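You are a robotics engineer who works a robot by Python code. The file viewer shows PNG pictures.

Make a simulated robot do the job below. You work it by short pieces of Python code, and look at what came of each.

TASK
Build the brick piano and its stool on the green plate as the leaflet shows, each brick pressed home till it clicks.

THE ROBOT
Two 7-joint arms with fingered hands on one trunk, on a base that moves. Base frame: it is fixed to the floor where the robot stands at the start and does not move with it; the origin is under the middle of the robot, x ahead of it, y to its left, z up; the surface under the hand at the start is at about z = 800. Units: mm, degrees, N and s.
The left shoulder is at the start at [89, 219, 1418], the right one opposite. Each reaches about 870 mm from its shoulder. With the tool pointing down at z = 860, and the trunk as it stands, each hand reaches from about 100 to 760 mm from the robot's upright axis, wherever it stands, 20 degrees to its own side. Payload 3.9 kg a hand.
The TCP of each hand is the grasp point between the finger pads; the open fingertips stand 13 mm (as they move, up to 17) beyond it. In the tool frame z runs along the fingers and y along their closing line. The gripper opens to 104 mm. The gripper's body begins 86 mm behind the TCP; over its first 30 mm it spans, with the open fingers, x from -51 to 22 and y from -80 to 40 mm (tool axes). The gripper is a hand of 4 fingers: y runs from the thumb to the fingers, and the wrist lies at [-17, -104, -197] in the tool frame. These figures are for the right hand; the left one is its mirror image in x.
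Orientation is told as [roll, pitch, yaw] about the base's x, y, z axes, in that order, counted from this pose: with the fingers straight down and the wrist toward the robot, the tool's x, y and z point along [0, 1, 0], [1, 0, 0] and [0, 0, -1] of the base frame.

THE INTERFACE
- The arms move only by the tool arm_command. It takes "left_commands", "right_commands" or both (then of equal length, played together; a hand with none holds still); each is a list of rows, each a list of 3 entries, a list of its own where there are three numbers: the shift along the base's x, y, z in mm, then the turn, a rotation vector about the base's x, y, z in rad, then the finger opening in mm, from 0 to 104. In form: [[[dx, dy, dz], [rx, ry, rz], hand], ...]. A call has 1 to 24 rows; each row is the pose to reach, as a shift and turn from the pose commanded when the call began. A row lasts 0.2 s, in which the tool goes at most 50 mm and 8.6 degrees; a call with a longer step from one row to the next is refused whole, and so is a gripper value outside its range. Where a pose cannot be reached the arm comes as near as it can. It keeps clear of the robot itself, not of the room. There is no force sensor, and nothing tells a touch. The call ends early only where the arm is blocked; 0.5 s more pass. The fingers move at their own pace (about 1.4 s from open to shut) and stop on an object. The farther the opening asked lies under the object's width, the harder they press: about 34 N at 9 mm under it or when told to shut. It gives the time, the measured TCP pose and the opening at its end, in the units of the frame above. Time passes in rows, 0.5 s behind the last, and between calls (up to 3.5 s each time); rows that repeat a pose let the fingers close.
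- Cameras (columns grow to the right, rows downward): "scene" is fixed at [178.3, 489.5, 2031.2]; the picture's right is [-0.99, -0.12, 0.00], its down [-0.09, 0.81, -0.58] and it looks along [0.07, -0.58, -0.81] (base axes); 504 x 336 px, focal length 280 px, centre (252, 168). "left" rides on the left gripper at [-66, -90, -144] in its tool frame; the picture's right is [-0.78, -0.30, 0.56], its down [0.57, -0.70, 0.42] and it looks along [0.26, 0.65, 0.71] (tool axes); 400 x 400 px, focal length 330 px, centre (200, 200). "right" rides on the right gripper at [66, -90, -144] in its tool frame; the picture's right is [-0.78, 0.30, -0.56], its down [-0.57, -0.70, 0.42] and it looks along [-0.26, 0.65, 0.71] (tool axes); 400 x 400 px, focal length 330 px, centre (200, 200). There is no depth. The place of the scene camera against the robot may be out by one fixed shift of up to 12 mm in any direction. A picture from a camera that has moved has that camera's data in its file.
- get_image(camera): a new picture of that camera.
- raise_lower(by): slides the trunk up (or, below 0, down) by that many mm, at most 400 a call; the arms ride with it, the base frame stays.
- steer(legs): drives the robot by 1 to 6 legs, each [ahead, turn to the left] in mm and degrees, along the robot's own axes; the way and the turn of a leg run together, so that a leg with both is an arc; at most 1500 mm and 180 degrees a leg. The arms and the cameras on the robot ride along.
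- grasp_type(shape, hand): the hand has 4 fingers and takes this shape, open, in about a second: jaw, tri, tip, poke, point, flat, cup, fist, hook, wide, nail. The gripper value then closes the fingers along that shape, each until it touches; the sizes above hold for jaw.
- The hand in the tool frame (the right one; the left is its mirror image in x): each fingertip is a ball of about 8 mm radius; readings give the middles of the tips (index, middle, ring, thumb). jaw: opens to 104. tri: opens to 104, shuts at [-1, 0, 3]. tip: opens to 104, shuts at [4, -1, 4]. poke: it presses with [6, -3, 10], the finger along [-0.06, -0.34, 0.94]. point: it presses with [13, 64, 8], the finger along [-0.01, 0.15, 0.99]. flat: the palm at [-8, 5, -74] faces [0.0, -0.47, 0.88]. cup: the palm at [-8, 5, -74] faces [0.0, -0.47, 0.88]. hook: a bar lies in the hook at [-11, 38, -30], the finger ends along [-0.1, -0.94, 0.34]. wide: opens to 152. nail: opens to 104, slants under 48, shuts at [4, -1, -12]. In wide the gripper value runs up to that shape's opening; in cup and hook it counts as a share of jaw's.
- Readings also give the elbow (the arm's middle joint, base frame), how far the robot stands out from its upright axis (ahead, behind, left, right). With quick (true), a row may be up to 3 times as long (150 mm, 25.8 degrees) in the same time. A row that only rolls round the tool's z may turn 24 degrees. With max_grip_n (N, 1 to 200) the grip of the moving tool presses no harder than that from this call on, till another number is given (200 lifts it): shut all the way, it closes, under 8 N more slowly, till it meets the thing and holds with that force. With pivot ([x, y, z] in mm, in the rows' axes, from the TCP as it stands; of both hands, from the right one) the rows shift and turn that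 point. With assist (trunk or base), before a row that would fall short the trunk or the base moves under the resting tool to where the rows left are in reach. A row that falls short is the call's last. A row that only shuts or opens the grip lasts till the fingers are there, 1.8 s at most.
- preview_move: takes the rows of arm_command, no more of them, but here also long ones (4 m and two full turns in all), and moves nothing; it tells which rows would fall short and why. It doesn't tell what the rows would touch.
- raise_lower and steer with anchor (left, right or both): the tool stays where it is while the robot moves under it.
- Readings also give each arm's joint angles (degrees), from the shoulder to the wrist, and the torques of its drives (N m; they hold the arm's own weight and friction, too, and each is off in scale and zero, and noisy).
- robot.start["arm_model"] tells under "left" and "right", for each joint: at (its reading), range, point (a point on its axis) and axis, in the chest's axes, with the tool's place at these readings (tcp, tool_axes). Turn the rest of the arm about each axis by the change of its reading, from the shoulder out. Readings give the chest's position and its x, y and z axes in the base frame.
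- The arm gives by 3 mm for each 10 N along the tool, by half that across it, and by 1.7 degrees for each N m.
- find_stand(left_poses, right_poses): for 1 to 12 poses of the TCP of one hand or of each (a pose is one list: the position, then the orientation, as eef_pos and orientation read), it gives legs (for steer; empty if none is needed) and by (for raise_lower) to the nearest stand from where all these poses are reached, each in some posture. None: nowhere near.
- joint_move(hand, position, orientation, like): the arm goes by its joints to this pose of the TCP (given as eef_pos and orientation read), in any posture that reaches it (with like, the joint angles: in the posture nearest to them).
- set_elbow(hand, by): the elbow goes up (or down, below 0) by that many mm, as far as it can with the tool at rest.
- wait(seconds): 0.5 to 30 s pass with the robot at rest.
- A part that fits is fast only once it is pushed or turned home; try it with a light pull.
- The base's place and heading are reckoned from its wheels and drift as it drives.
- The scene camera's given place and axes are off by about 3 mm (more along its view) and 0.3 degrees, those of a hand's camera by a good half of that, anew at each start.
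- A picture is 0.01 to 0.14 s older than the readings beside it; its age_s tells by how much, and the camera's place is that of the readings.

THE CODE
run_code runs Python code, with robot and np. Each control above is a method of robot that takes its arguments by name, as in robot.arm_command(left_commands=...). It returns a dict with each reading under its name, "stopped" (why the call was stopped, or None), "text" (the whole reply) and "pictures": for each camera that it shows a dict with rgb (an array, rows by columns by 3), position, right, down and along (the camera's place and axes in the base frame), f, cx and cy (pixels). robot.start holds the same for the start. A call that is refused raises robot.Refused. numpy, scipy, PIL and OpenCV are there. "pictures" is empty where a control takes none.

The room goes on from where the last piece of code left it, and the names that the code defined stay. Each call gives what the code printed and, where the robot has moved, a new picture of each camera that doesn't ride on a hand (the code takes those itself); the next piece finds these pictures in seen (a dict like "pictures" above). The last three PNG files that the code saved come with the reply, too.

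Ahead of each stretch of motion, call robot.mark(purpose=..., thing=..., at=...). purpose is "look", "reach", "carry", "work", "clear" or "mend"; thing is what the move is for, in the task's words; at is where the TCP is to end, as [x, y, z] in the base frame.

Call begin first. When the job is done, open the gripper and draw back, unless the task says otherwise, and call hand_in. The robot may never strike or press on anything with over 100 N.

Request:
begin()

```text
The code runs in /workdir/runs/start0.
time: 0.0
left_eef_pos: [514.7, 58.6, 1127.0]
left_orientation: [0.0, 0.0, 0.0]
left_width: 103.6
left_shape: jaw
left_fingertips: [[-12.1, 58.6, 3.0], [10.3, 60.1, 3.9], [34.4, 60.3, 0.1], [0.2, -60.9, 0.7]]
left_joint angles: [66.7, 56.5, -68.5, 113.9, -134.0, 75.3, -104.1]
left_joint torques: [14.13, 5.34, 7.6, 1.42, -0.21, -0.23, -0.05]
left_elbow: [314.2, 401.3, 1384.7]
right_eef_pos: [423.2, -433.8, 1036.5]
right_orientation: [-0.1, 0.0, 0.0]
right_width: 103.3
right_shape: jaw
right_fingertips: [[12.1, 58.3, 2.9], [-11.0, 59.8, 3.3], [-34.2, 58.5, -0.2], [-0.9, -59.4, 1.3]]
right_joint angles: [-26.5, 110.3, -27.1, 114.4, -14.4, -9.7, 117.0]
right_joint torques: [4.89, 10.4, 5.42, -0.13, -0.03, -0.36, -0.08]
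right_elbow: [87.3, -503.8, 1484.7]
trunk travel left (down, up): [-859.0, 81.0]
robot x, y, heading: [1.3, -2.2, -0.0]
stands out: [593.0, 235.0, 462.0, 567.0]
chest position: [0.2, 1.8, 1407.1]
chest axes: [[1.0, 0.0, -0.0002], [0.0, 1.0, 0.0001], [0.0002, -0.0001, 1.0]]
at 0 s; pictures: scene
```

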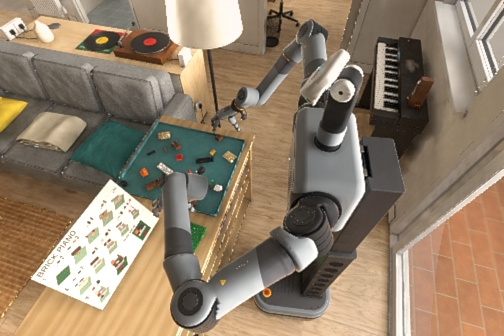

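```python
from PIL import Image
import json
print(robot.start.keys())
print(robot.start['text'])
print(robot.start['arm_model'])
P={}
for c in ['scene','left','right']:
    r=robot.get_image(camera=c)
    p=r['pictures'][c]
    P[c]=p
    print(c,{k:v for k,v in p.items() if k!='rgb'})
    im=Image.fromarray(p['rgb'])
    im.resize((im.width*3,im.height*3),Image.LANCZOS).save(f'{c}0.png')
```

```text
dict_keys(['stopped', 'text', 'time', 'left_eef_pos', 'left_orientation', 'left_width', 'left_shape', 'left_fingertips', 'left_joint angles', 'left_joint torques', 'left_elbow', 'right_eef_pos', 'right_orientation', 'right_width', 'right_shape', 'right_fingertips', 'right_joint angles', 'right_joint torques', 'right_elbow', 'trunk travel left (down, up)', 'robot x, y, heading', 'stands out', 'chest position', 'chest axes', 'pictures', 'arm_model'])
time: 0.0
left_eef_pos: [514.7, 58.6, 1127.0]
left_orientation: [0.0, 0.0, 0.0]
left_width: 103.6
left_shape: jaw
left_fingertips: [[-12.1, 58.6, 3.0], [10.3, 60.1, 3.9], [34.4, 60.3, 0.1], [0.2, -60.9, 0.7]]
left_joint angles: [66.7, 56.5, -68.5, 113.9, -134.0, 75.3, -104.1]
left_joint torques: [14.13, 5.34, 7.6, 1.42, -0.21, -0.23, -0.05]
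left_elbow: [314.2, 401.3, 1384.7]
right_eef_pos: [423.2, -433.8, 1036.5]
right_orientation: [-0.1, 0.0, 0.0]
right_width: 103.3
right_shape: jaw
right_fingertips: [[12.1, 58.3, 2.9], [-11.0, 59.8, 3.3], [-34.2, 58.5, -0.2], [-0.9, -59.4, 1.3]]
right_joint angles: [-26.5, 110.3, -27.1, 114.4, -14.4, -9.7, 117.0]
right_joint torques: [4.89, 10.4, 5.42, -0.13, -0.03, -0.36, -0.08]
right_elbow: [87.3, -503.8, 1484.7]
trunk travel left (down, up): [-859.0, 81.0]
robot x, y, heading: [1.3, -2.2, -0.0]
stands out: [593.0, 235.0, 462.0, 567.0]
chest position: [0.2, 1.8, 1407.1]
chest axes: [[1.0, 0.0, -0.0002], [0.0, 1.0, 0.0001], [0.0002, -0.0001, 1.0]]
{'left': {'at': [66.65, 56.54, -68.45, 113.88, -133.96, 75.25, -104.11], 'range': [[-66.0, 170.0], [-23.0, 147.0], [-147.0, 147.0], [2.0, 144.0], [-164.0, 164.0], [-115.0, 115.0], [-172.0, 172.0]], 'point': [[69.8, 153.7, 0.1], [88.6, 219.5, 11.9], [150.2, 279.9, 2.8], [314.4, 399.5, -21.9], [379.2, 307.5, -32.8], [410.5, 75.1, -82.9], [443.6, 75.1, -126.9]], 'axis': [[0.0, -0.9554, -0.2954], [0.3962, -0.2712, 0.8772], [-0.7099, -0.6964, 0.1053], [-0.1546, 0.0082, -0.9879], [-0.3409, 0.9381, 0.0612], [0.7748, 0.2435, 0.5834], [-0.6017, 0.0007, 0.7987]], 'slides': [False, False, False, False, False, False, False], 'tcp': [514.9, 58.2, -279.5], 'tool_axes': [[0.0006, 1.0, -0.0004], [1.0, -0.0006, -0.0002], [-0.0002, -0.0004, -1.0]]}, 'right': {'at': [-26.48, 110.29, -27.05, 114.44, -14.43, -9.73, 117.02], 'range': [[-66.0, 170.0], [-23.0, 147.0], [-147.0, 147.0], [2.0, 144.0], [-164.0, 164.0], [-115.0, 115.0], [-172.0, 172.0]], 'point': [[69.8, -153.4, 0.1], [60.6, -222.3, 2.2], [62.7, -303.8, 31.8], [85.3, -501.7, 78.3], [151.3, -514.0, -12.7], [318.3, -451.0, -172.9], [351.4, -450.9, -216.8]], 'axis': [[0.0, -0.9553, 0.2956], [-0.8952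, 0.1318, 0.4258], [0.0241, -0.9396, 0.3415], [0.8035, 0.2215, 0.5526], [0.5316, 0.1511, -0.8334], [0.7114, 0.4545, 0.5361], [0.6016, 0.0005, -0.7988]], 'slides': [False, False, False, False, False, False, False], 'tcp': [422.7, -434.1, -369.5], 'tool_axes': [[-0.0005, 1.0, 0.0002], [1.0, 0.0005, -0.0002], [-0.0002, 0.0002, -1.0]]}}
scene {'position': array([ 178.3,  489.5, 2031.2]), 'right': array([-0.9932, -0.1167,  0.    ]), 'down': array([-0.0948,  0.8075, -0.5822]), 'along': array([ 0.0679, -0.5782, -0.813 ]), 'f': 279.9, 'cx': 252.0, 'cy': 168.0, 'age_s': 0.099}
left {'position': array([ 425.7,   -8. , 1271.5]), 'right': array([-0.2977, -0.7759, -0.5562]), 'down': array([-0.701 ,  0.5731, -0.4243]), 'along': array([ 0.648 ,  0.2636, -0.7146]), 'f': 329.7, 'cx': 200.0, 'cy': 200.0, 'age_s': 0.046}
right {'position': array([ 332.1, -369.1, 1179.8]), 'right': array([ 0.2963, -0.7761,  0.5567]), 'down': array([-0.7007, -0.5727, -0.4255]), 'along': array([ 0.649 , -0.2641, -0.7134]), 'f': 329.7, 'cx': 200.0, 'cy': 200.0, 'age_s': 0.048}
at 0 s; pictures: scene0.png, left0.png, right0.png
```

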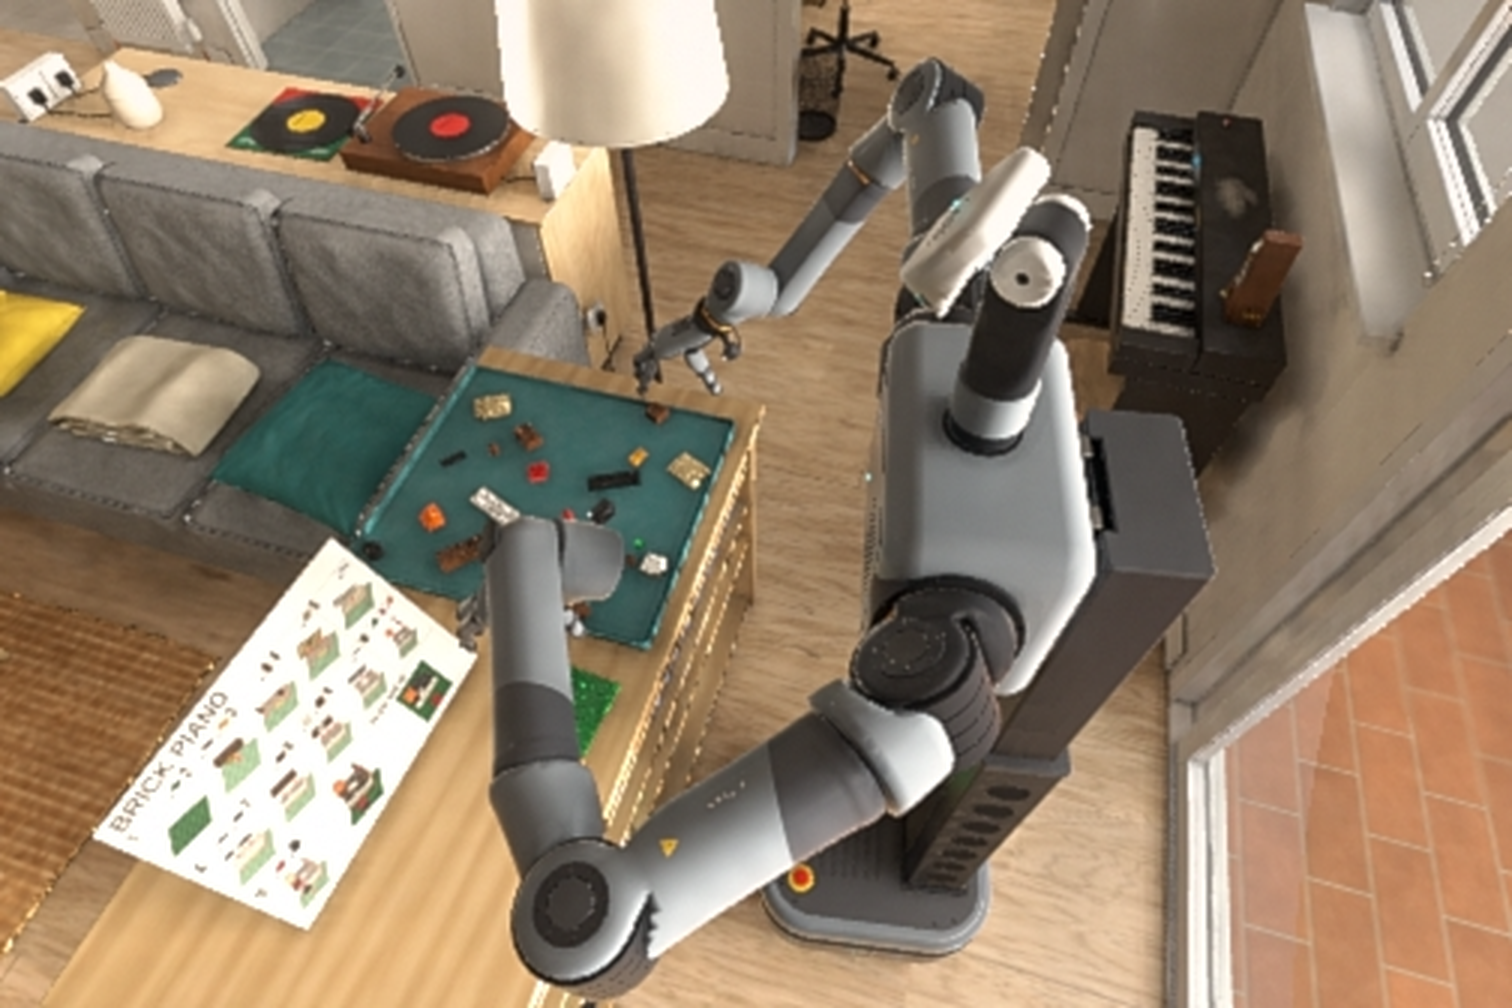

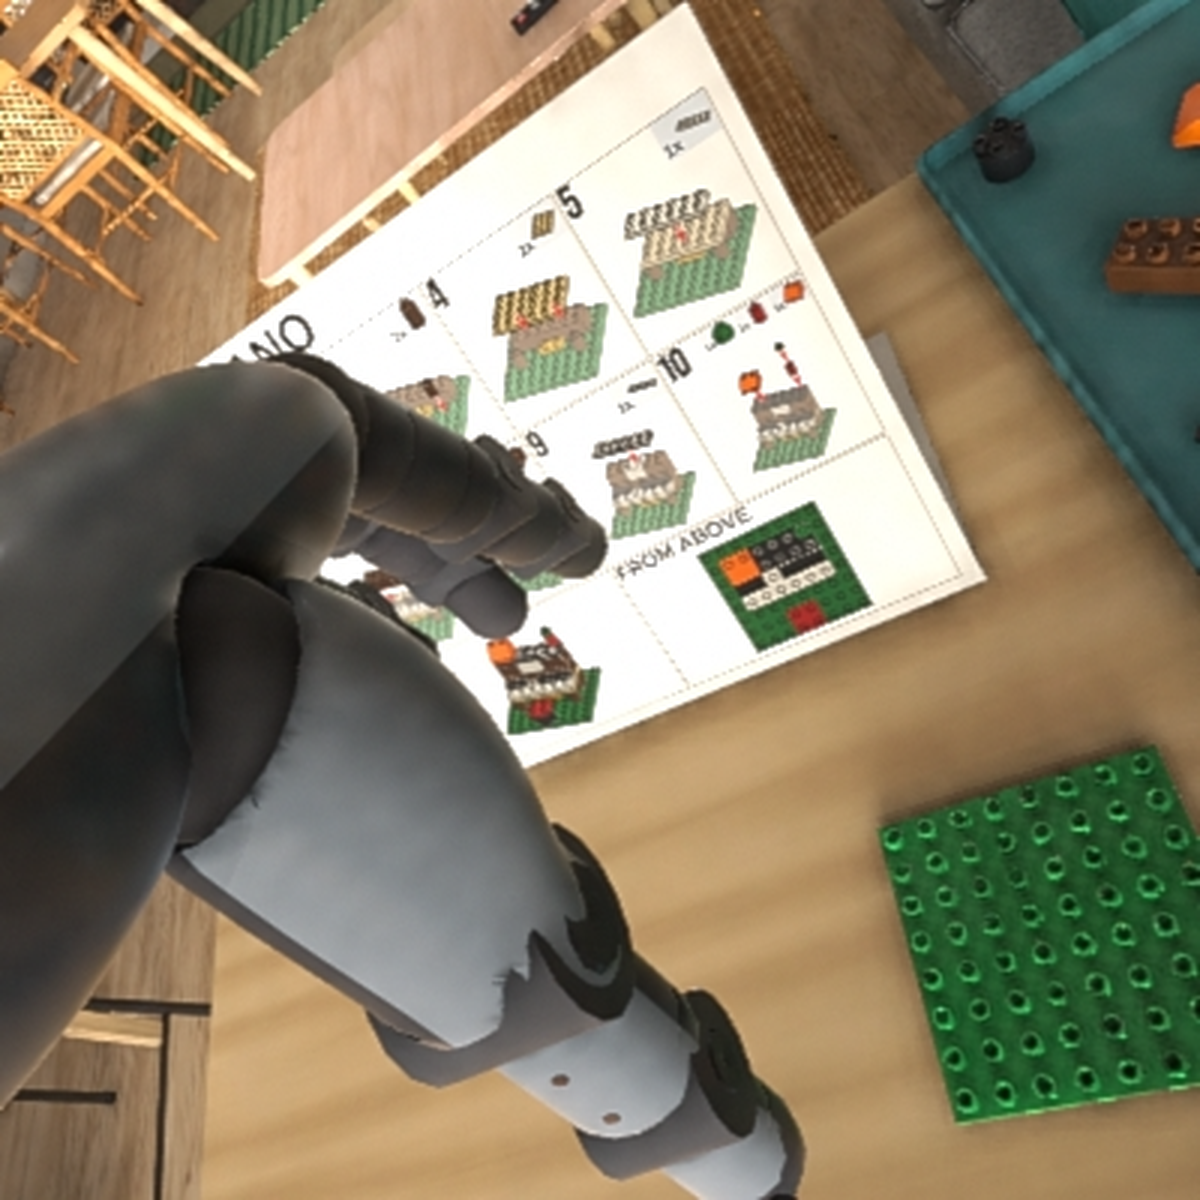

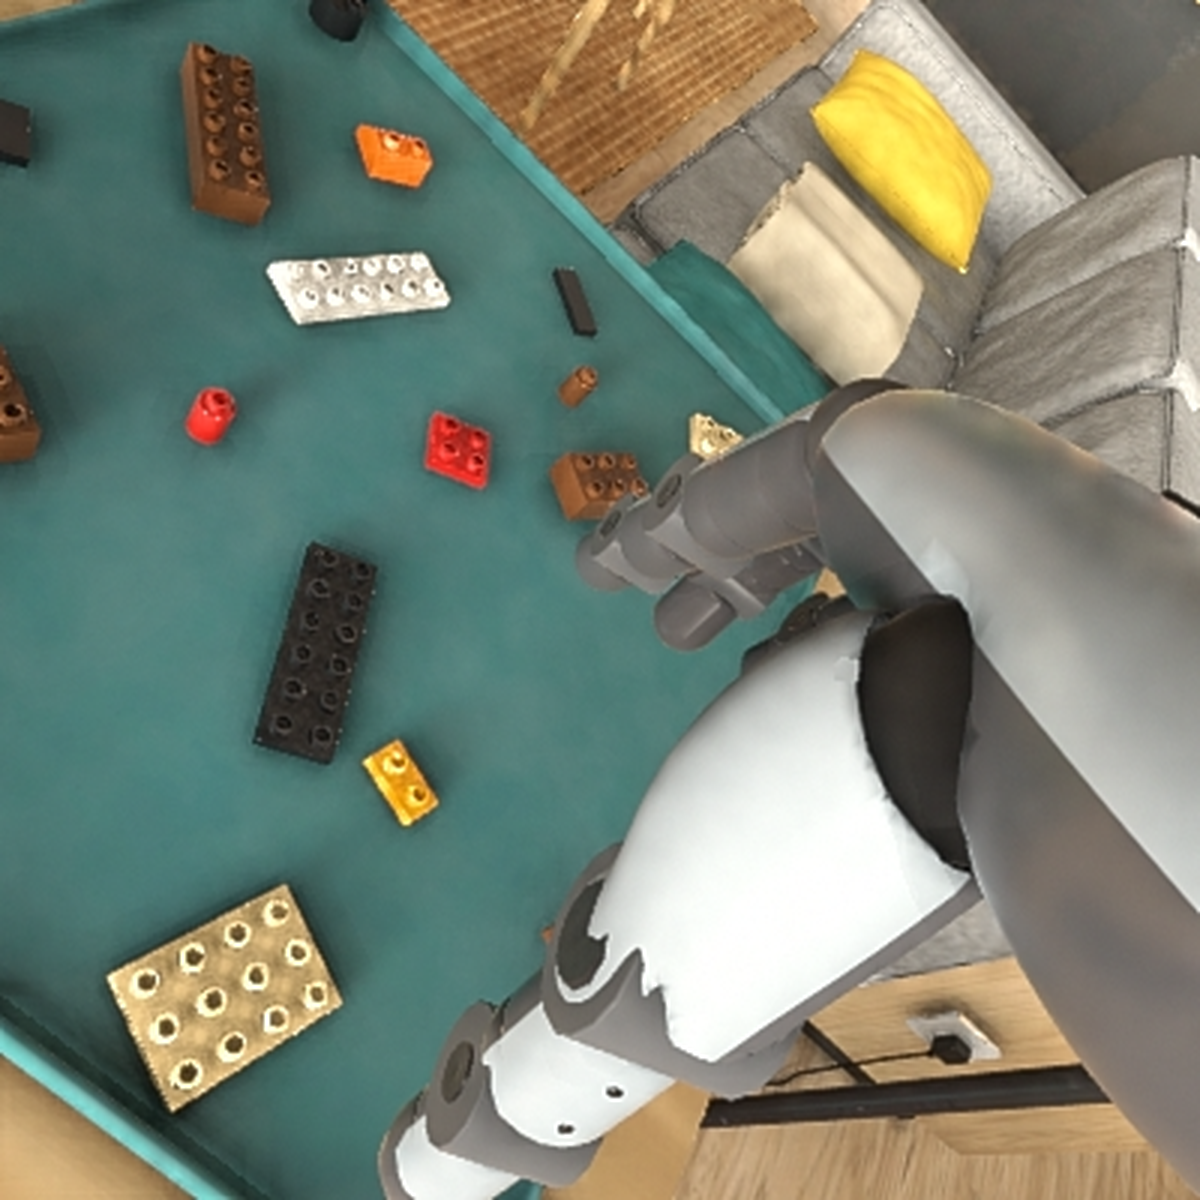

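```python
import cv2
from scipy.spatial.transform import Rotation as Rot
def ray(p,u,v):
    d=p['along']+p['right']*(u-p['cx'])/p['f']+p['down']*(v-p['cy'])/p['f']
    return d/np.linalg.norm(d)
def onz(p,u,v,z):
    d=ray(p,u,v); return p['position']+d*(z-p['position'][2])/d[2]
def proj(p,X):
    X=np.asarray(X,float); d=X-p['position']
    a=d@p['along']
    return np.stack([p['cx']+p['f']*(d@p['right'])/a, p['cy']+p['f']*(d@p['down'])/a],-1)
def tri(obs):
    A=np.zeros((3,3));b=np.zeros(3)
    for p,u,v in obs:
        d=ray(p,u,v);M=np.eye(3)-np.outer(d,d);A+=M;b+=M@p['position']
    X=np.linalg.solve(A,b)
    return X,[ (proj(p,X)-[u,v]).round(1) for p,u,v in obs]
def warp(p,O,ex,ey,w,h,s,interp=cv2.INTER_CUBIC):
    # plane picture, O top-left; ex to the right; ey down; s px per mm ; pixel centres at +0.5
    ii,jj=np.meshgrid((np.arange(int(w*s))+.5)/s,(np.arange(int(h*s))+.5)/s)
    X=np.asarray(O,float)+ii[...,None]*np.asarray(ex,float)+jj[...,None]*np.asarray(ey,float)
    uv=proj(p,X)-0.5
    a=(X-p['position'])@p['along']
    uv[a<=0]=-100
    return cv2.remap(p['rgb'],uv[...,0].astype(np.float32),uv[...,1].astype(np.float32),interp)
def topview(p,x0,x1,y0,y1,z,s=2,grid=50):
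    # x up, y left
    im=warp(p,[x1,y1,z],[0,-1,0],[-1,0,0],y1-y0,x1-x0,s).copy()
    if grid:
        for x in np.arange(np.ceil(x0/grid)*grid,x1,grid):
            r=int((x1-x)*s); cv2.line(im,(0,r),(12,r),(255,0,255),1); cv2.putText(im,f'{x:.0f}',(14,r+4),0,0.4,(255,0,255),1)
        for y in np.arange(np.ceil(y0/grid)*grid,y1,grid):
            c=int((y1-y)*s); cv2.line(im,(c,0),(c,12),(255,0,255),1); cv2.putText(im,f'{y:.0f}',(c-14,24),0,0.4,(255,0,255),1)
            for x in np.arange(np.ceil(x0/grid)*grid,x1,grid):
                cv2.drawMarker(im,(c,int((x1-x)*s)),(255,0,255),cv2.MARKER_CROSS,5,1)
    return im
def save(im,n): Image.fromarray(np.ascontiguousarray(im)).save(n)
save(topview(P['scene'],200,1000,-700,700,800,1.1),'a.png')
save(topview(P['left'],250,950,-300,500,800,1.5),'b.png')
save(topview(P['right'],250,850,-700,0,800,1.8),'c.png')
S=P['scene'];L=P['left'];R=P['right']
print(tri([(S,333/3,538/3),(L,690/3,3/3)]))
print(tri([(S,476/3,657/3),(L,986/3,580/3)]))
print(tri([(S,620/3,684/3),]+[(L,1300/3,1080/3)]))
print(tri([(R,338/3,12/3),(L,1004/3,150/3),(S,372/3,550/3)]))
```

```text
(array([ 821.57171131,  -65.58259831, 1078.11865679]), [array([-0. , -0.1]), array([-0.1,  0.5])])
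(array([687.08026882, -30.66219159, 819.59611398]), [array([-0.9, -0.7]), array([0.9, 3.6])])
(array([455.01520583, -12.38513478, 808.51151761]), [array([-1.1,  0.2]), array([5.1, 3.9])])
(array([ 924.39113734, -198.76526463,  819.67337758]), [array([ 0.4, -2.7]), array([4.2, 2.1]), array([-1. ,  0.1])])
at 0 s; pictures: a.png, b.png, c.png
```

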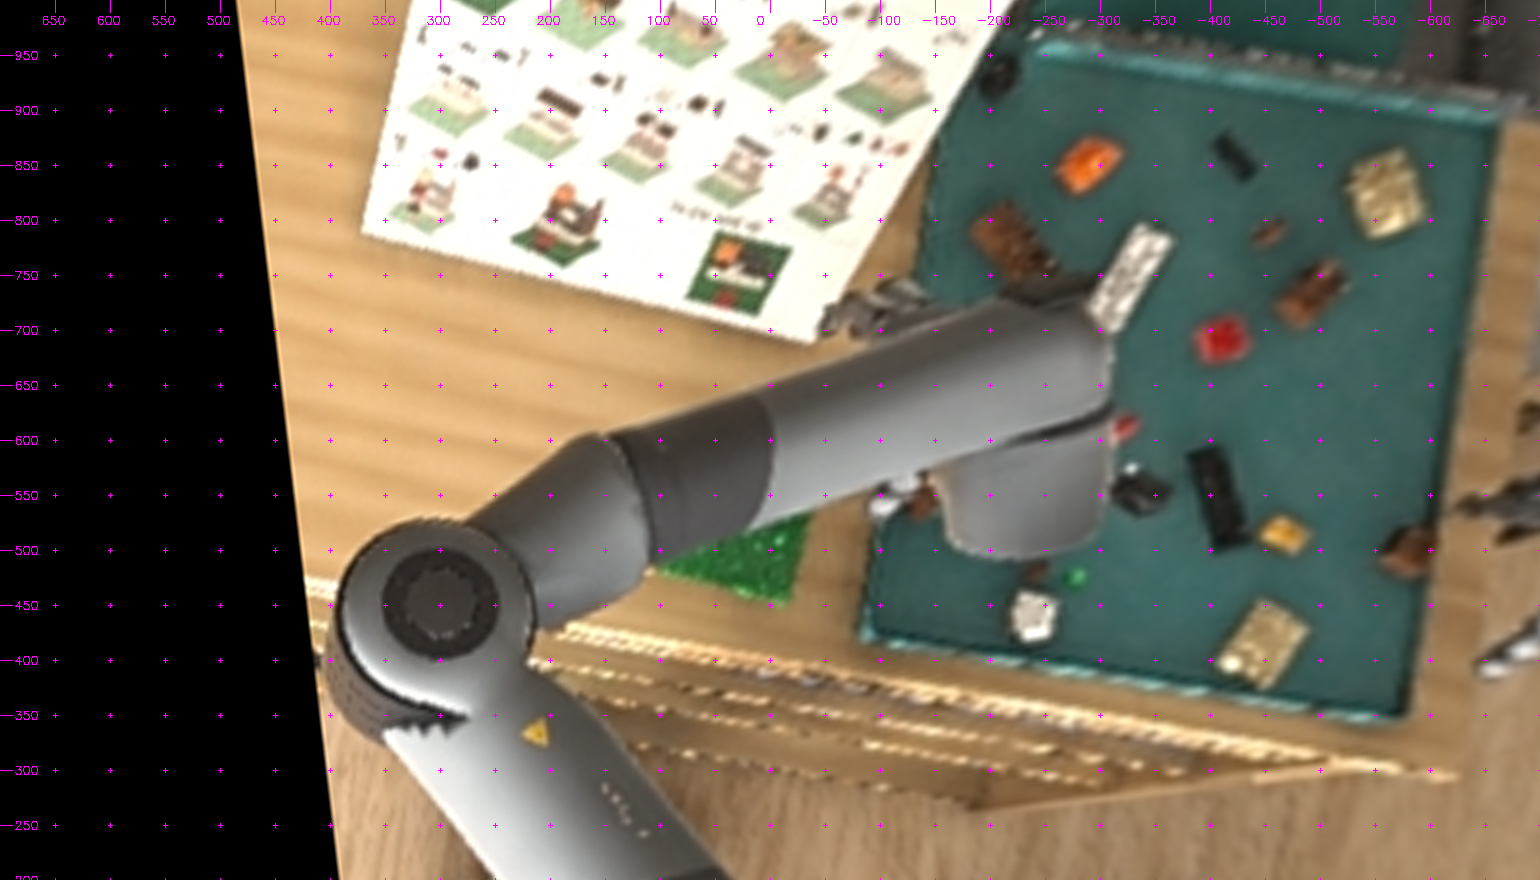

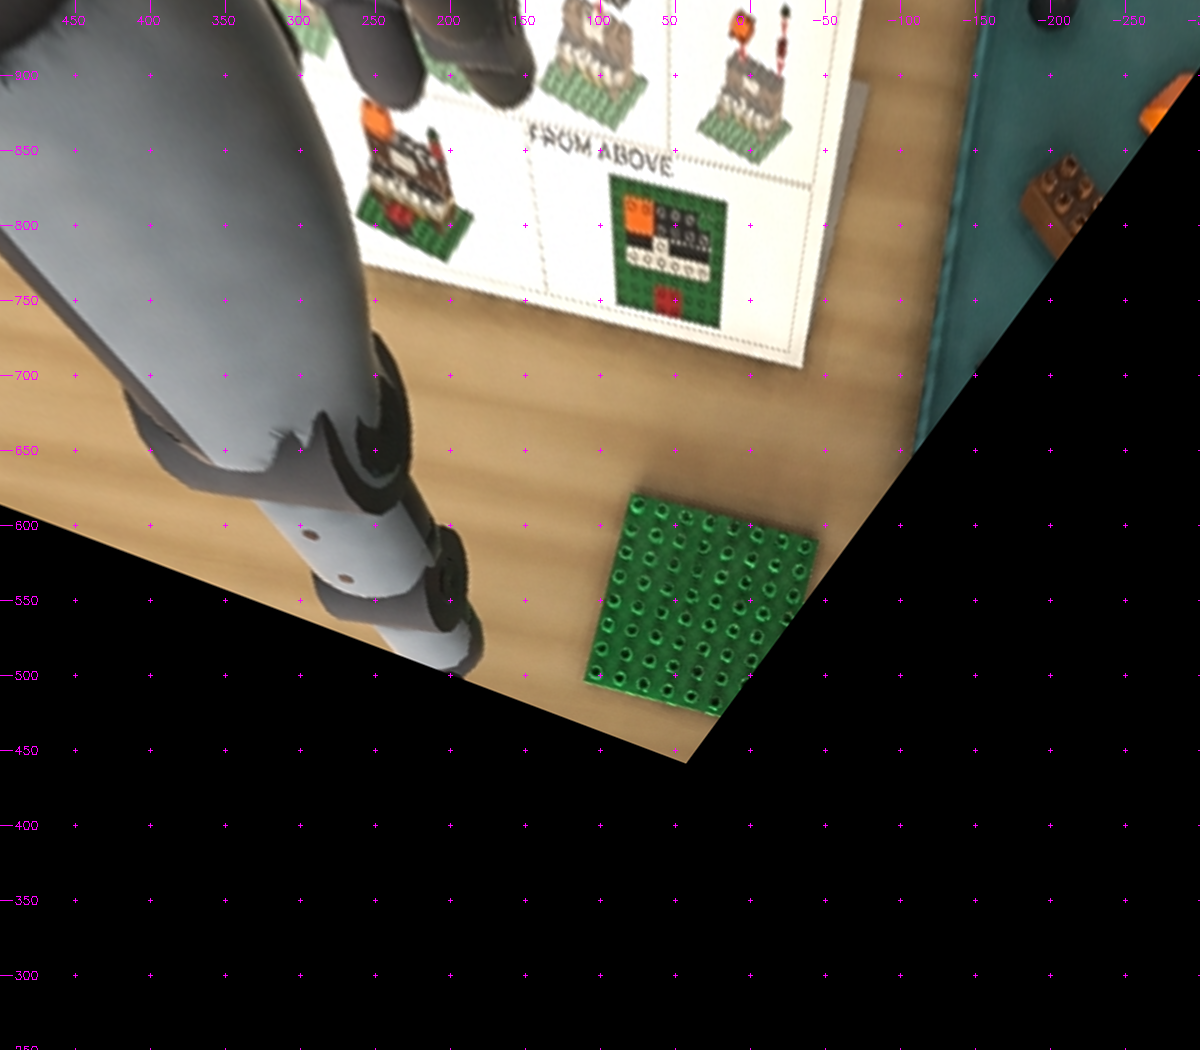

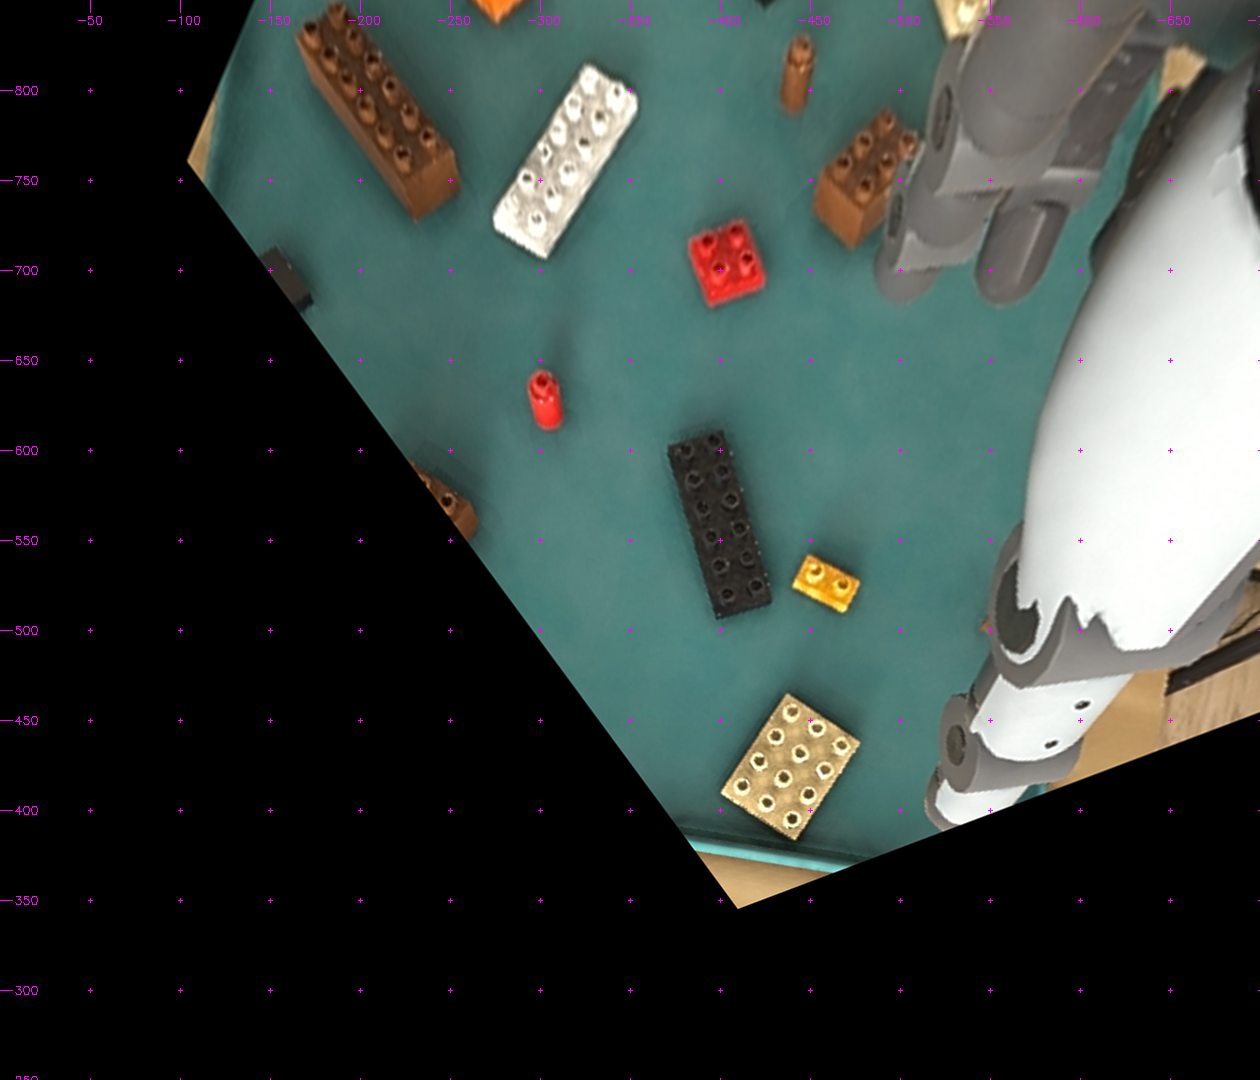

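```python
from scipy.optimize import least_squares
R0=np.array([[0,1,0],[1,0,0],[0,0,-1.]]).T
def ori2R(o): return Rot.from_euler('xyz',o,degrees=True).as_matrix()@R0
def R2ori(Rm): return Rot.from_matrix(Rm@R0.T).as_euler('xyz',degrees=True)
st=robot.start
MOUNT={}
for h in ['left','right']:
    r=robot.get_image(camera=h); p=r['pictures'][h]
    print(r['text'])
    Rm=ori2R(st[h+'_orientation']); t=np.array(st[h+'_eef_pos'])
    MOUNT[h]=(Rm.T@(p['position']-t), Rm.T@np.stack([p['right'],p['down'],p['along']],1))
    print(MOUNT[h])
def leaf(q):
    O=q[:3]; yaw,tilt,w,h=q[3:]
    ex=np.array([np.sin(yaw),-np.cos(yaw),0]); f=np.array([np.cos(yaw),np.sin(yaw),0])
    up=f*np.sin(tilt)+np.array([0,0,1])*np.cos(tilt)
    return O,ex,up,w,h
def res(q):
    O,ex,up,w,h=leaf(q)
    BL=O;BR=O+w*ex;TL=O+h*up;TR=BR+h*up
    return np.r_[proj(S,BL)-np.array([307,930])/3,proj(S,BR)-np.array([476,657])/3,proj(S,TL)-np.array([95,836])/3,proj(S,TR)-np.array([333,538])/3,proj(L,BR)-np.array([986,580])/3,proj(L,TR)-np.array([690,3])/3]
s=least_squares(res,[780,370,815,-.22,.5,420,297]); print(s.x,s.fun.round(1))
LO,Lex,Lup,Lw,Lh=leaf(s.x); Ln=np.cross(Lex,Lup); print(Ln)
save(warp(S,LO+Lh*Lup,Lex,-Lup,Lw,Lh,3),'a.png')
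save(warp(L,LO+Lh*Lup,Lex,-Lup,Lw,Lh,3),'b.png')
```

```text
taken
(array([ -66.6,  -89. , -144.5]), array([[-0.7759,  0.5731,  0.2636],
       [-0.2977, -0.701 ,  0.648 ],
       [ 0.5562,  0.4243,  0.7146]]))
taken
(array([  64.4497959 ,  -91.1       , -143.41270449]), array([[-0.77707044, -0.57195649, -0.26285448],
       [ 0.2963    , -0.7007    ,  0.649     ],
       [-0.5553446 ,  0.4264989 ,  0.71385985]]))
[ 7.81052633e+02  3.70996629e+02  8.29631573e+02 -2.33223239e-01
  5.23206219e-01  4.14875136e+02  2.85970347e+02] [-1.  -1.1 -1.  -2.   0.   0.5 -0.6 -0.1  0.9  0.8 -0.5  0.4]
[-0.84276998  0.20019654  0.49966   ]
at 0 s; pictures: a.png, b.png
```

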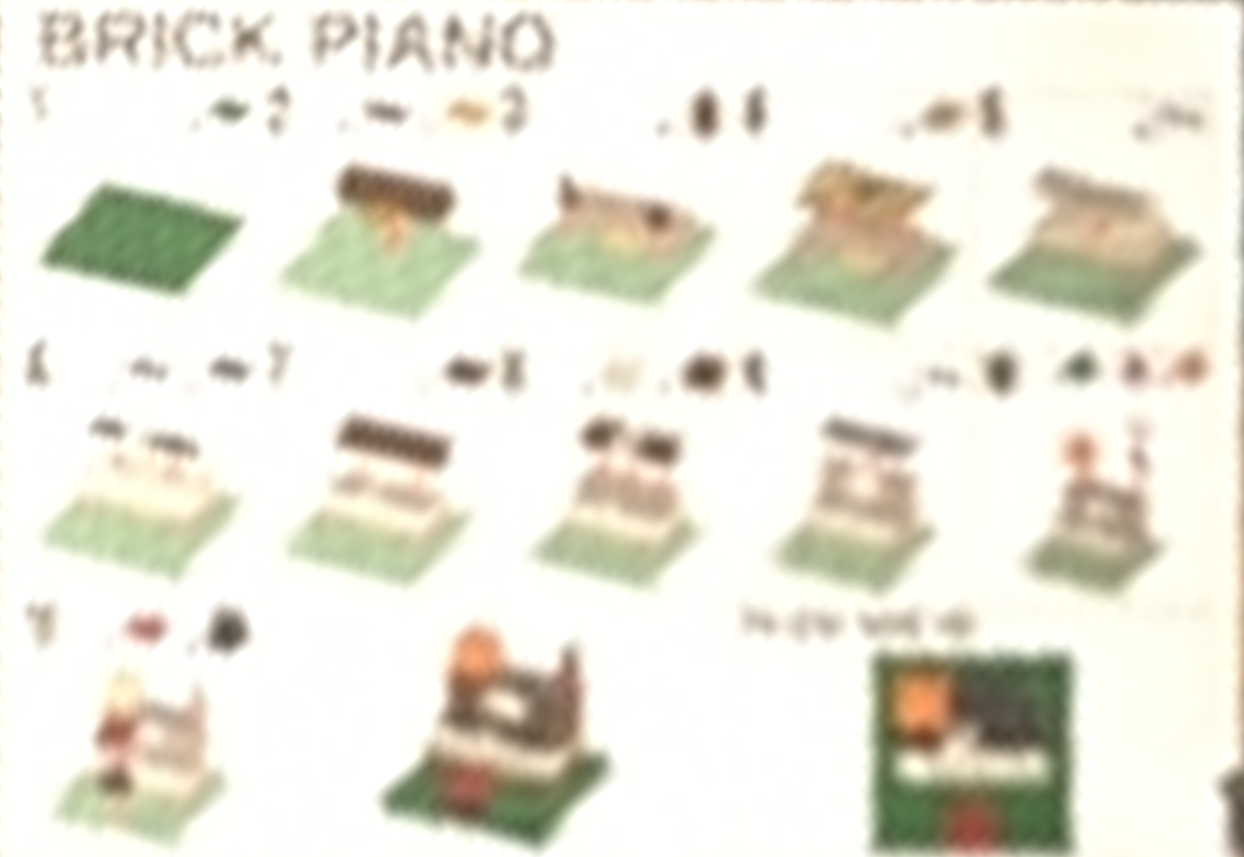

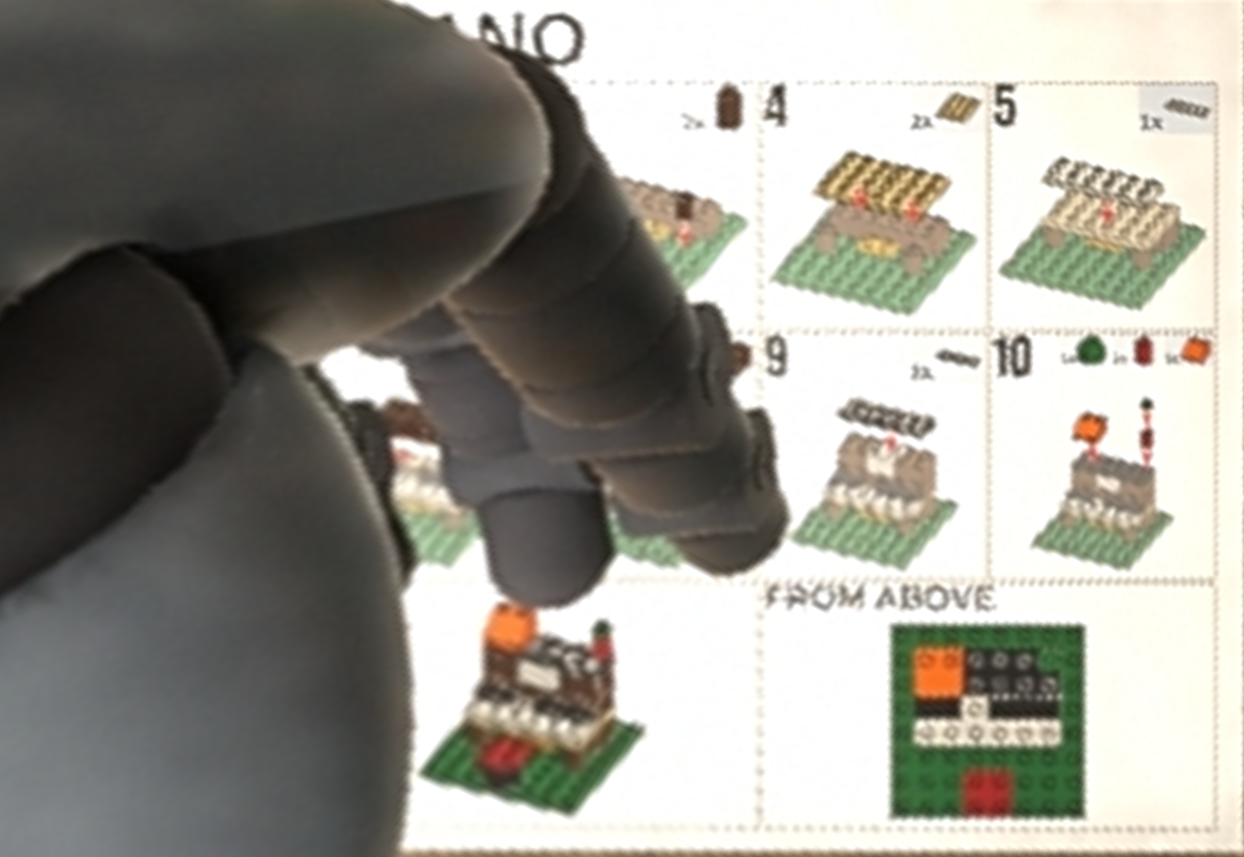

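```python
CMD={h:[np.array(st[h+'_eef_pos'],float),ori2R(st[h+'_orientation']),104.] for h in ['left','right']}
CMD['left'][1]=R0.copy(); CMD['right'][1]=R0.copy()
LAST=dict(st)
def rv(A,B): return Rot.from_matrix(B@A.T).as_rotvec()
def path(hand,wps,start=None):
    """wps: list of dict(p,R,w,v,n). returns list of poses"""
    p0,Ra,w0=start or CMD[hand]; out=[]
    for wp in wps:
        p1=np.array(wp.get('p',p0),float); Rb=wp.get('R',Ra); w1=wp.get('w',w0)
        r=rv(Ra,Rb); d=np.linalg.norm(p1-p0); a=np.degrees(np.linalg.norm(r))
        n=max(1,int(np.ceil(d/wp.get('v',42))),int(np.ceil(a/wp.get('om',8))),wp.get('n',1))
        for i in range(1,n+1):
            t=i/n
            out.append((p0+(p1-p0)*t,Rot.from_rotvec(r*t).as_matrix()@Ra,w1 if wp.get('wnow') else w0+(w1-w0)*t))
        p0,Ra,w0=p1,Rb,w1
    return out
def torows(hand,poses):
    p0,Ra,_=CMD[hand]
    return [[[float(x) for x in (p-p0)],[float(x) for x in rv(Ra,Rm)],float(np.clip(w,0,104))] for p,Rm,w in poses]
def pose(h,r=None):
    r=r or LAST
    return np.array(r[h+'_eef_pos'],float),ori2R(r[h+'_orientation'])
def show(h,r=None):
    r=r or LAST
    p,Rm=pose(h,r)
    print(h,'t',r.get('time'),'pos',p,'ori',r[h+'_orientation'],'w',r[h+'_width'],'| err',(p-CMD[h][0]).round(1),np.degrees(rv(CMD[h][1],Rm)).round(1),'stop',r['stopped'])
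def run(L_=None,R_=None,quiet=False,**kw):
    global LAST
    ps={k:list(v) for k,v in (('left',L_),('right',R_)) if v}
    n=max(len(v) for v in ps.values())
    for v in ps.values(): v+= [v[-1]]*(n-len(v))
    for i in range(0,n,24):
        a={h+'_commands':torows(h,v[i:i+24]) for h,v in ps.items()}
        r=robot.arm_command(**a,**kw); LAST=r
        for h,v in ps.items(): CMD[h]=list(v[i:i+24][-1])
        if r['stopped']:
            print('STOPPED',r['text']); break
    if not quiet:
        for h in ps: show(h)
    return r
def go(hand,wps,**kw):
    ps=path(hand,wps)
    return run(ps,None,**kw) if hand=='left' else run(None,ps,**kw)
def prev(hand,wps):
    ps=path(hand,[dict(w,v=1e4,om=80) for w in wps])
    return robot.preview_move(**{hand+'_commands':torows(hand,ps)})['text']
PICS=[]
def pic(c):
    p=robot.get_image(camera=c)['pictures'][c]; p['cam']=c; p['id']=len(PICS)
    if c!='scene': p['tcp']=pose(c); p['tips']=np.array(LAST[c+'_fingertips']); p['cmd']=[np.copy(x) for x in CMD[c]]
    PICS.append(p); return p
def big(p,n,k=3):
    im=Image.fromarray(p['rgb']); im.resize((im.width*k,im.height*k),Image.LANCZOS).save(n)
def lookpose(hand,Q,dirn,dist,px,Rnear):
    mp,mR=MOUNT[hand]
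    d=mR@np.array([(px[0]-200)/330,(px[1]-200)/330,1]); d/=np.linalg.norm(d)
    dirn=np.array(dirn,float)/np.linalg.norm(dirn)
    a=Rnear@d; ax=np.cross(a,dirn); ang=np.arctan2(np.linalg.norm(ax),a@dirn)
    Rm=Rot.from_rotvec(ax/np.linalg.norm(ax)*ang).as_matrix()@Rnear
    cam=np.array(Q)-dirn*dist
    return cam-Rm@mp,Rm
def LQ(u,v): return LO+Lh*Lup+u*Lex-v*Lup
LP=[]
for u in (95,210,330):
    p_,R_=lookpose('left',LQ(u,150),-Ln,235,(295,190),R0)
    LP.append((p_,R_))
    pts=np.array([[-7,8,4],[11,8,4],[30,8,0],[0,-9,3],[0,45,-30],[35,45,-30],[0,60,-60],[35,60,-60],[0,59,3],[35,60,0]])
    print(p_.round(),R2ori(R_).round(),((pts@R_.T+p_-LO)@Ln).round())
print(prev('left',[dict(p=a,R=b) for a,b in LP]))
```

```text
[777. 337. 965.] [ -9. -25.  -6.] [56. 56. 59. 67. 64. 63. 80. 79. 28. 30.]
[750. 225. 965.] [ -9. -25.  -6.] [56. 56. 59. 67. 64. 63. 80. 79. 28. 30.]
[723. 108. 965.] [ -9. -25.  -6.] [56. 56. 59. 67. 64. 63. 80. 79. 28. 30.]
left hand would fall short: row 1 (row 1: the arm is stretched; short by 6.0 mm and 0.0 degrees; another posture of the arm reaches the last pose; with assist the robot looks for a place from which the rows are in reach)
left fingertips at the last pose, as now bent (base frame): [[775.0, 90.0, 989.0], [780.0, 112.0, 985.0], [783.0, 136.0, 985.0], [670.0, 113.0, 938.0]]
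at 0 s; pictures: scene
```

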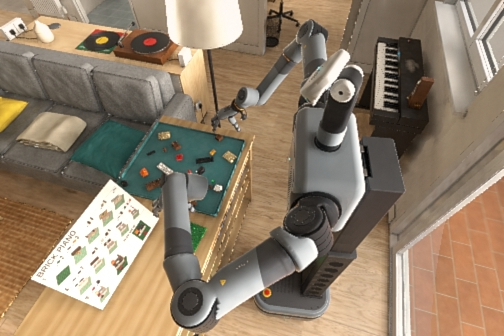

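```python
for z in (0,100,200,300): print(z,onz(S,762/3,900/3,z).round(),onz(S,990/3,900/3,z).round(),onz(S,870/3,950/3,z).round())
print(onz(S,765/3,408/3,800),onz(S,535/3,1000/3,800))
print(robot.find_stand(right_poses=[[915,-200,820,0,0,0],[540,33,820,0,0,0],[820,-555,815,0,0,0],[420,-440,815,0,0,0]]))
print(robot.find_stand(right_poses=[[850,-285,820,0,0,0],[540,33,820,0,0,0],[820,-555,815,0,0,0],[420,-440,815,0,0,0]],left_poses=[list(LP[0][0])+list(R2ori(LP[0][1]))]))
im=Image.fromarray(S['rgb']).crop((190,180,370,336)); im.resize((im.width*7,im.height*7),Image.LANCZOS).save('a.png')
```

```text
0 [208. 119.   0.] [-295.   60.    0.] [-34. 191.   0.]
100 [207. 138. 100.] [-272.   81.  100.] [-24. 205. 100.]
200 [205. 156. 200.] [-249.  102.  200.] [-13. 220. 200.]
300 [204. 174. 300.] [-225.  124.  300.] [ -3. 235. 300.]
[ 290.61460435 -618.53762983  800.        ] [469.15529121 414.46580328 800.        ]
{'stopped': None, 'text': 'legs: [[0.0, -71.6], [237.2, 0.0], [0.0, 131.6]]\nby: -300.0', 'legs': [[0.0, -71.6], [237.2, 0.0], [0.0, 131.6]], 'by': -300.0, 'pictures': {}}
{'stopped': None, 'text': 'legs: [[0.0, -63.4], [167.7, 0.0], [0.0, 78.4]]\nby: -200.0', 'legs': [[0.0, -63.4], [167.7, 0.0], [0.0, 78.4]], 'by': -200.0, 'pictures': {}}
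at 0 s; pictures: scene, a.png
```

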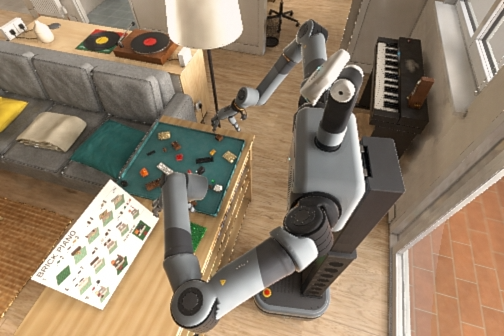

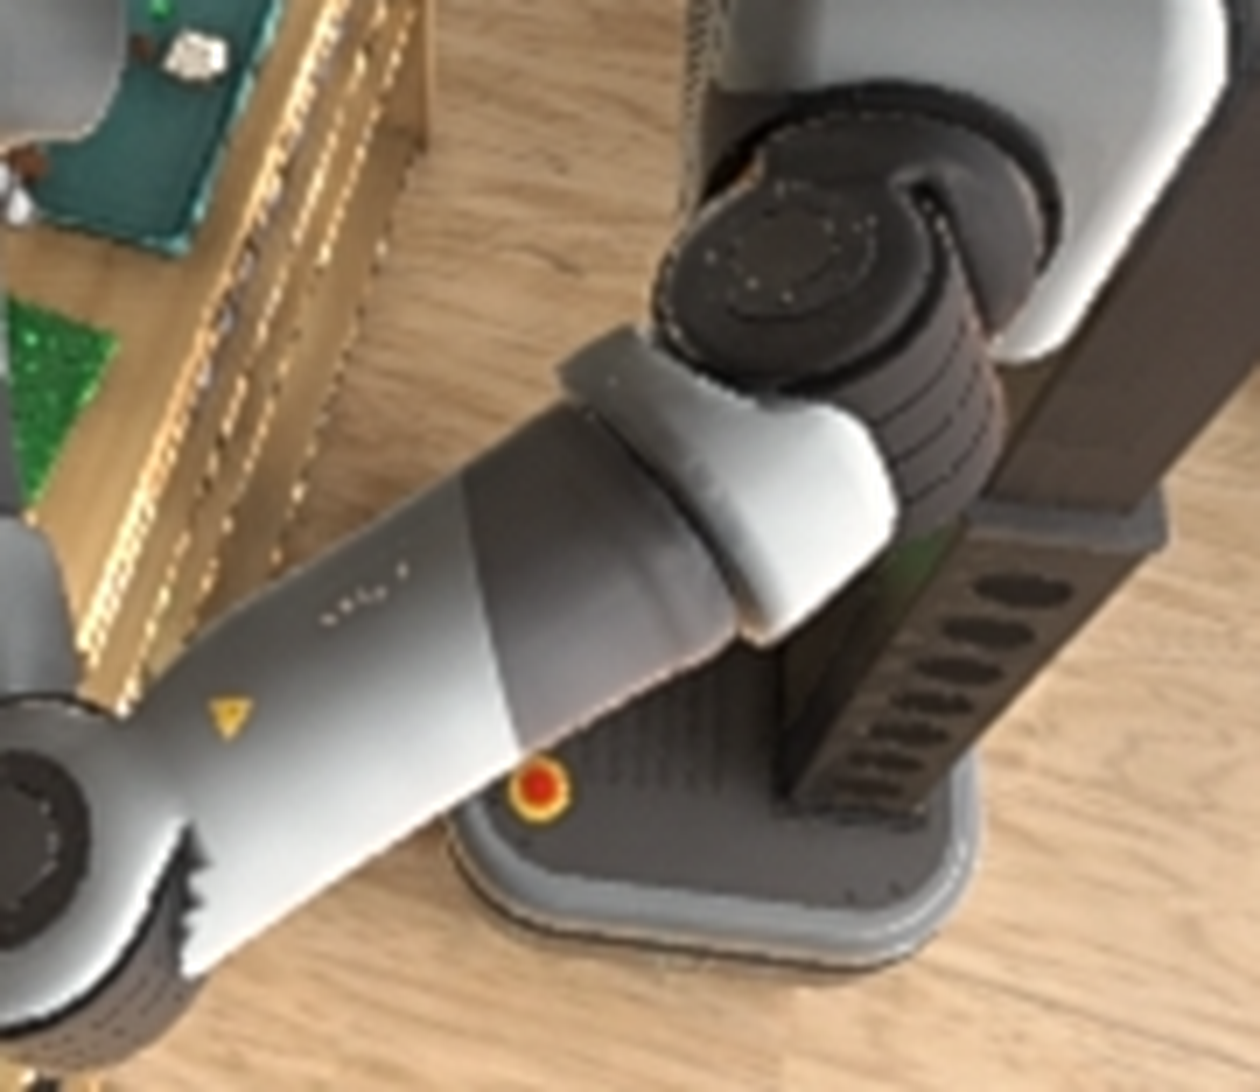

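```python
d1=-Ln-0.22*Lex+np.array([0,0,-0.08])
p1,R1=lookpose('left',LQ(95,150),d1,235,(295,190),R0)
pts=np.array([[-7,8,4],[11,8,4],[30,8,0],[0,-9,3],[0,45,-30],[35,45,-30],[0,60,-60],[35,60,-60],[0,59,3],[35,60,0]])
print(p1.round(),R2ori(R1).round(),((pts@R1.T+p1-LO)@Ln).round())
t=prev('left',[dict(p=p1,R=R1)]); print(t)
if 'fall short' not in t or 'no row' in t:
    robot.mark(purpose='look',thing='leaflet',at=[float(x) for x in p1])
    go('left',[dict(p=p1+Ln*45+[0,-20,10],R=R1,w=8),dict(p=p1,v=25)])
    A=pic('left'); big(A,'a.png')
    save(warp(A,LQ(0,20),Lex,-Lup,200,280,5.5),'b.png')
```

```text
[767. 325. 977.] [  0. -23.  -1.] [67. 70. 77. 79. 74. 80. 88. 95. 39. 48.]
every row is in reach
left fingertips at the last pose, as now bent (base frame): [[823.0, 312.0, 997.0], [824.0, 335.0, 996.0], [823.0, 359.0, 1000.0], [713.0, 325.0, 953.0]]
left t 3.6 pos [766.2 324.7 977.4] ori [0.4, -22.6, -0.7] w 8.9 | err [-0.9 -0.2  0.5] [0.3 0.3 0.1] stop None
at 4 s; pictures: scene, a.png, b.png
```

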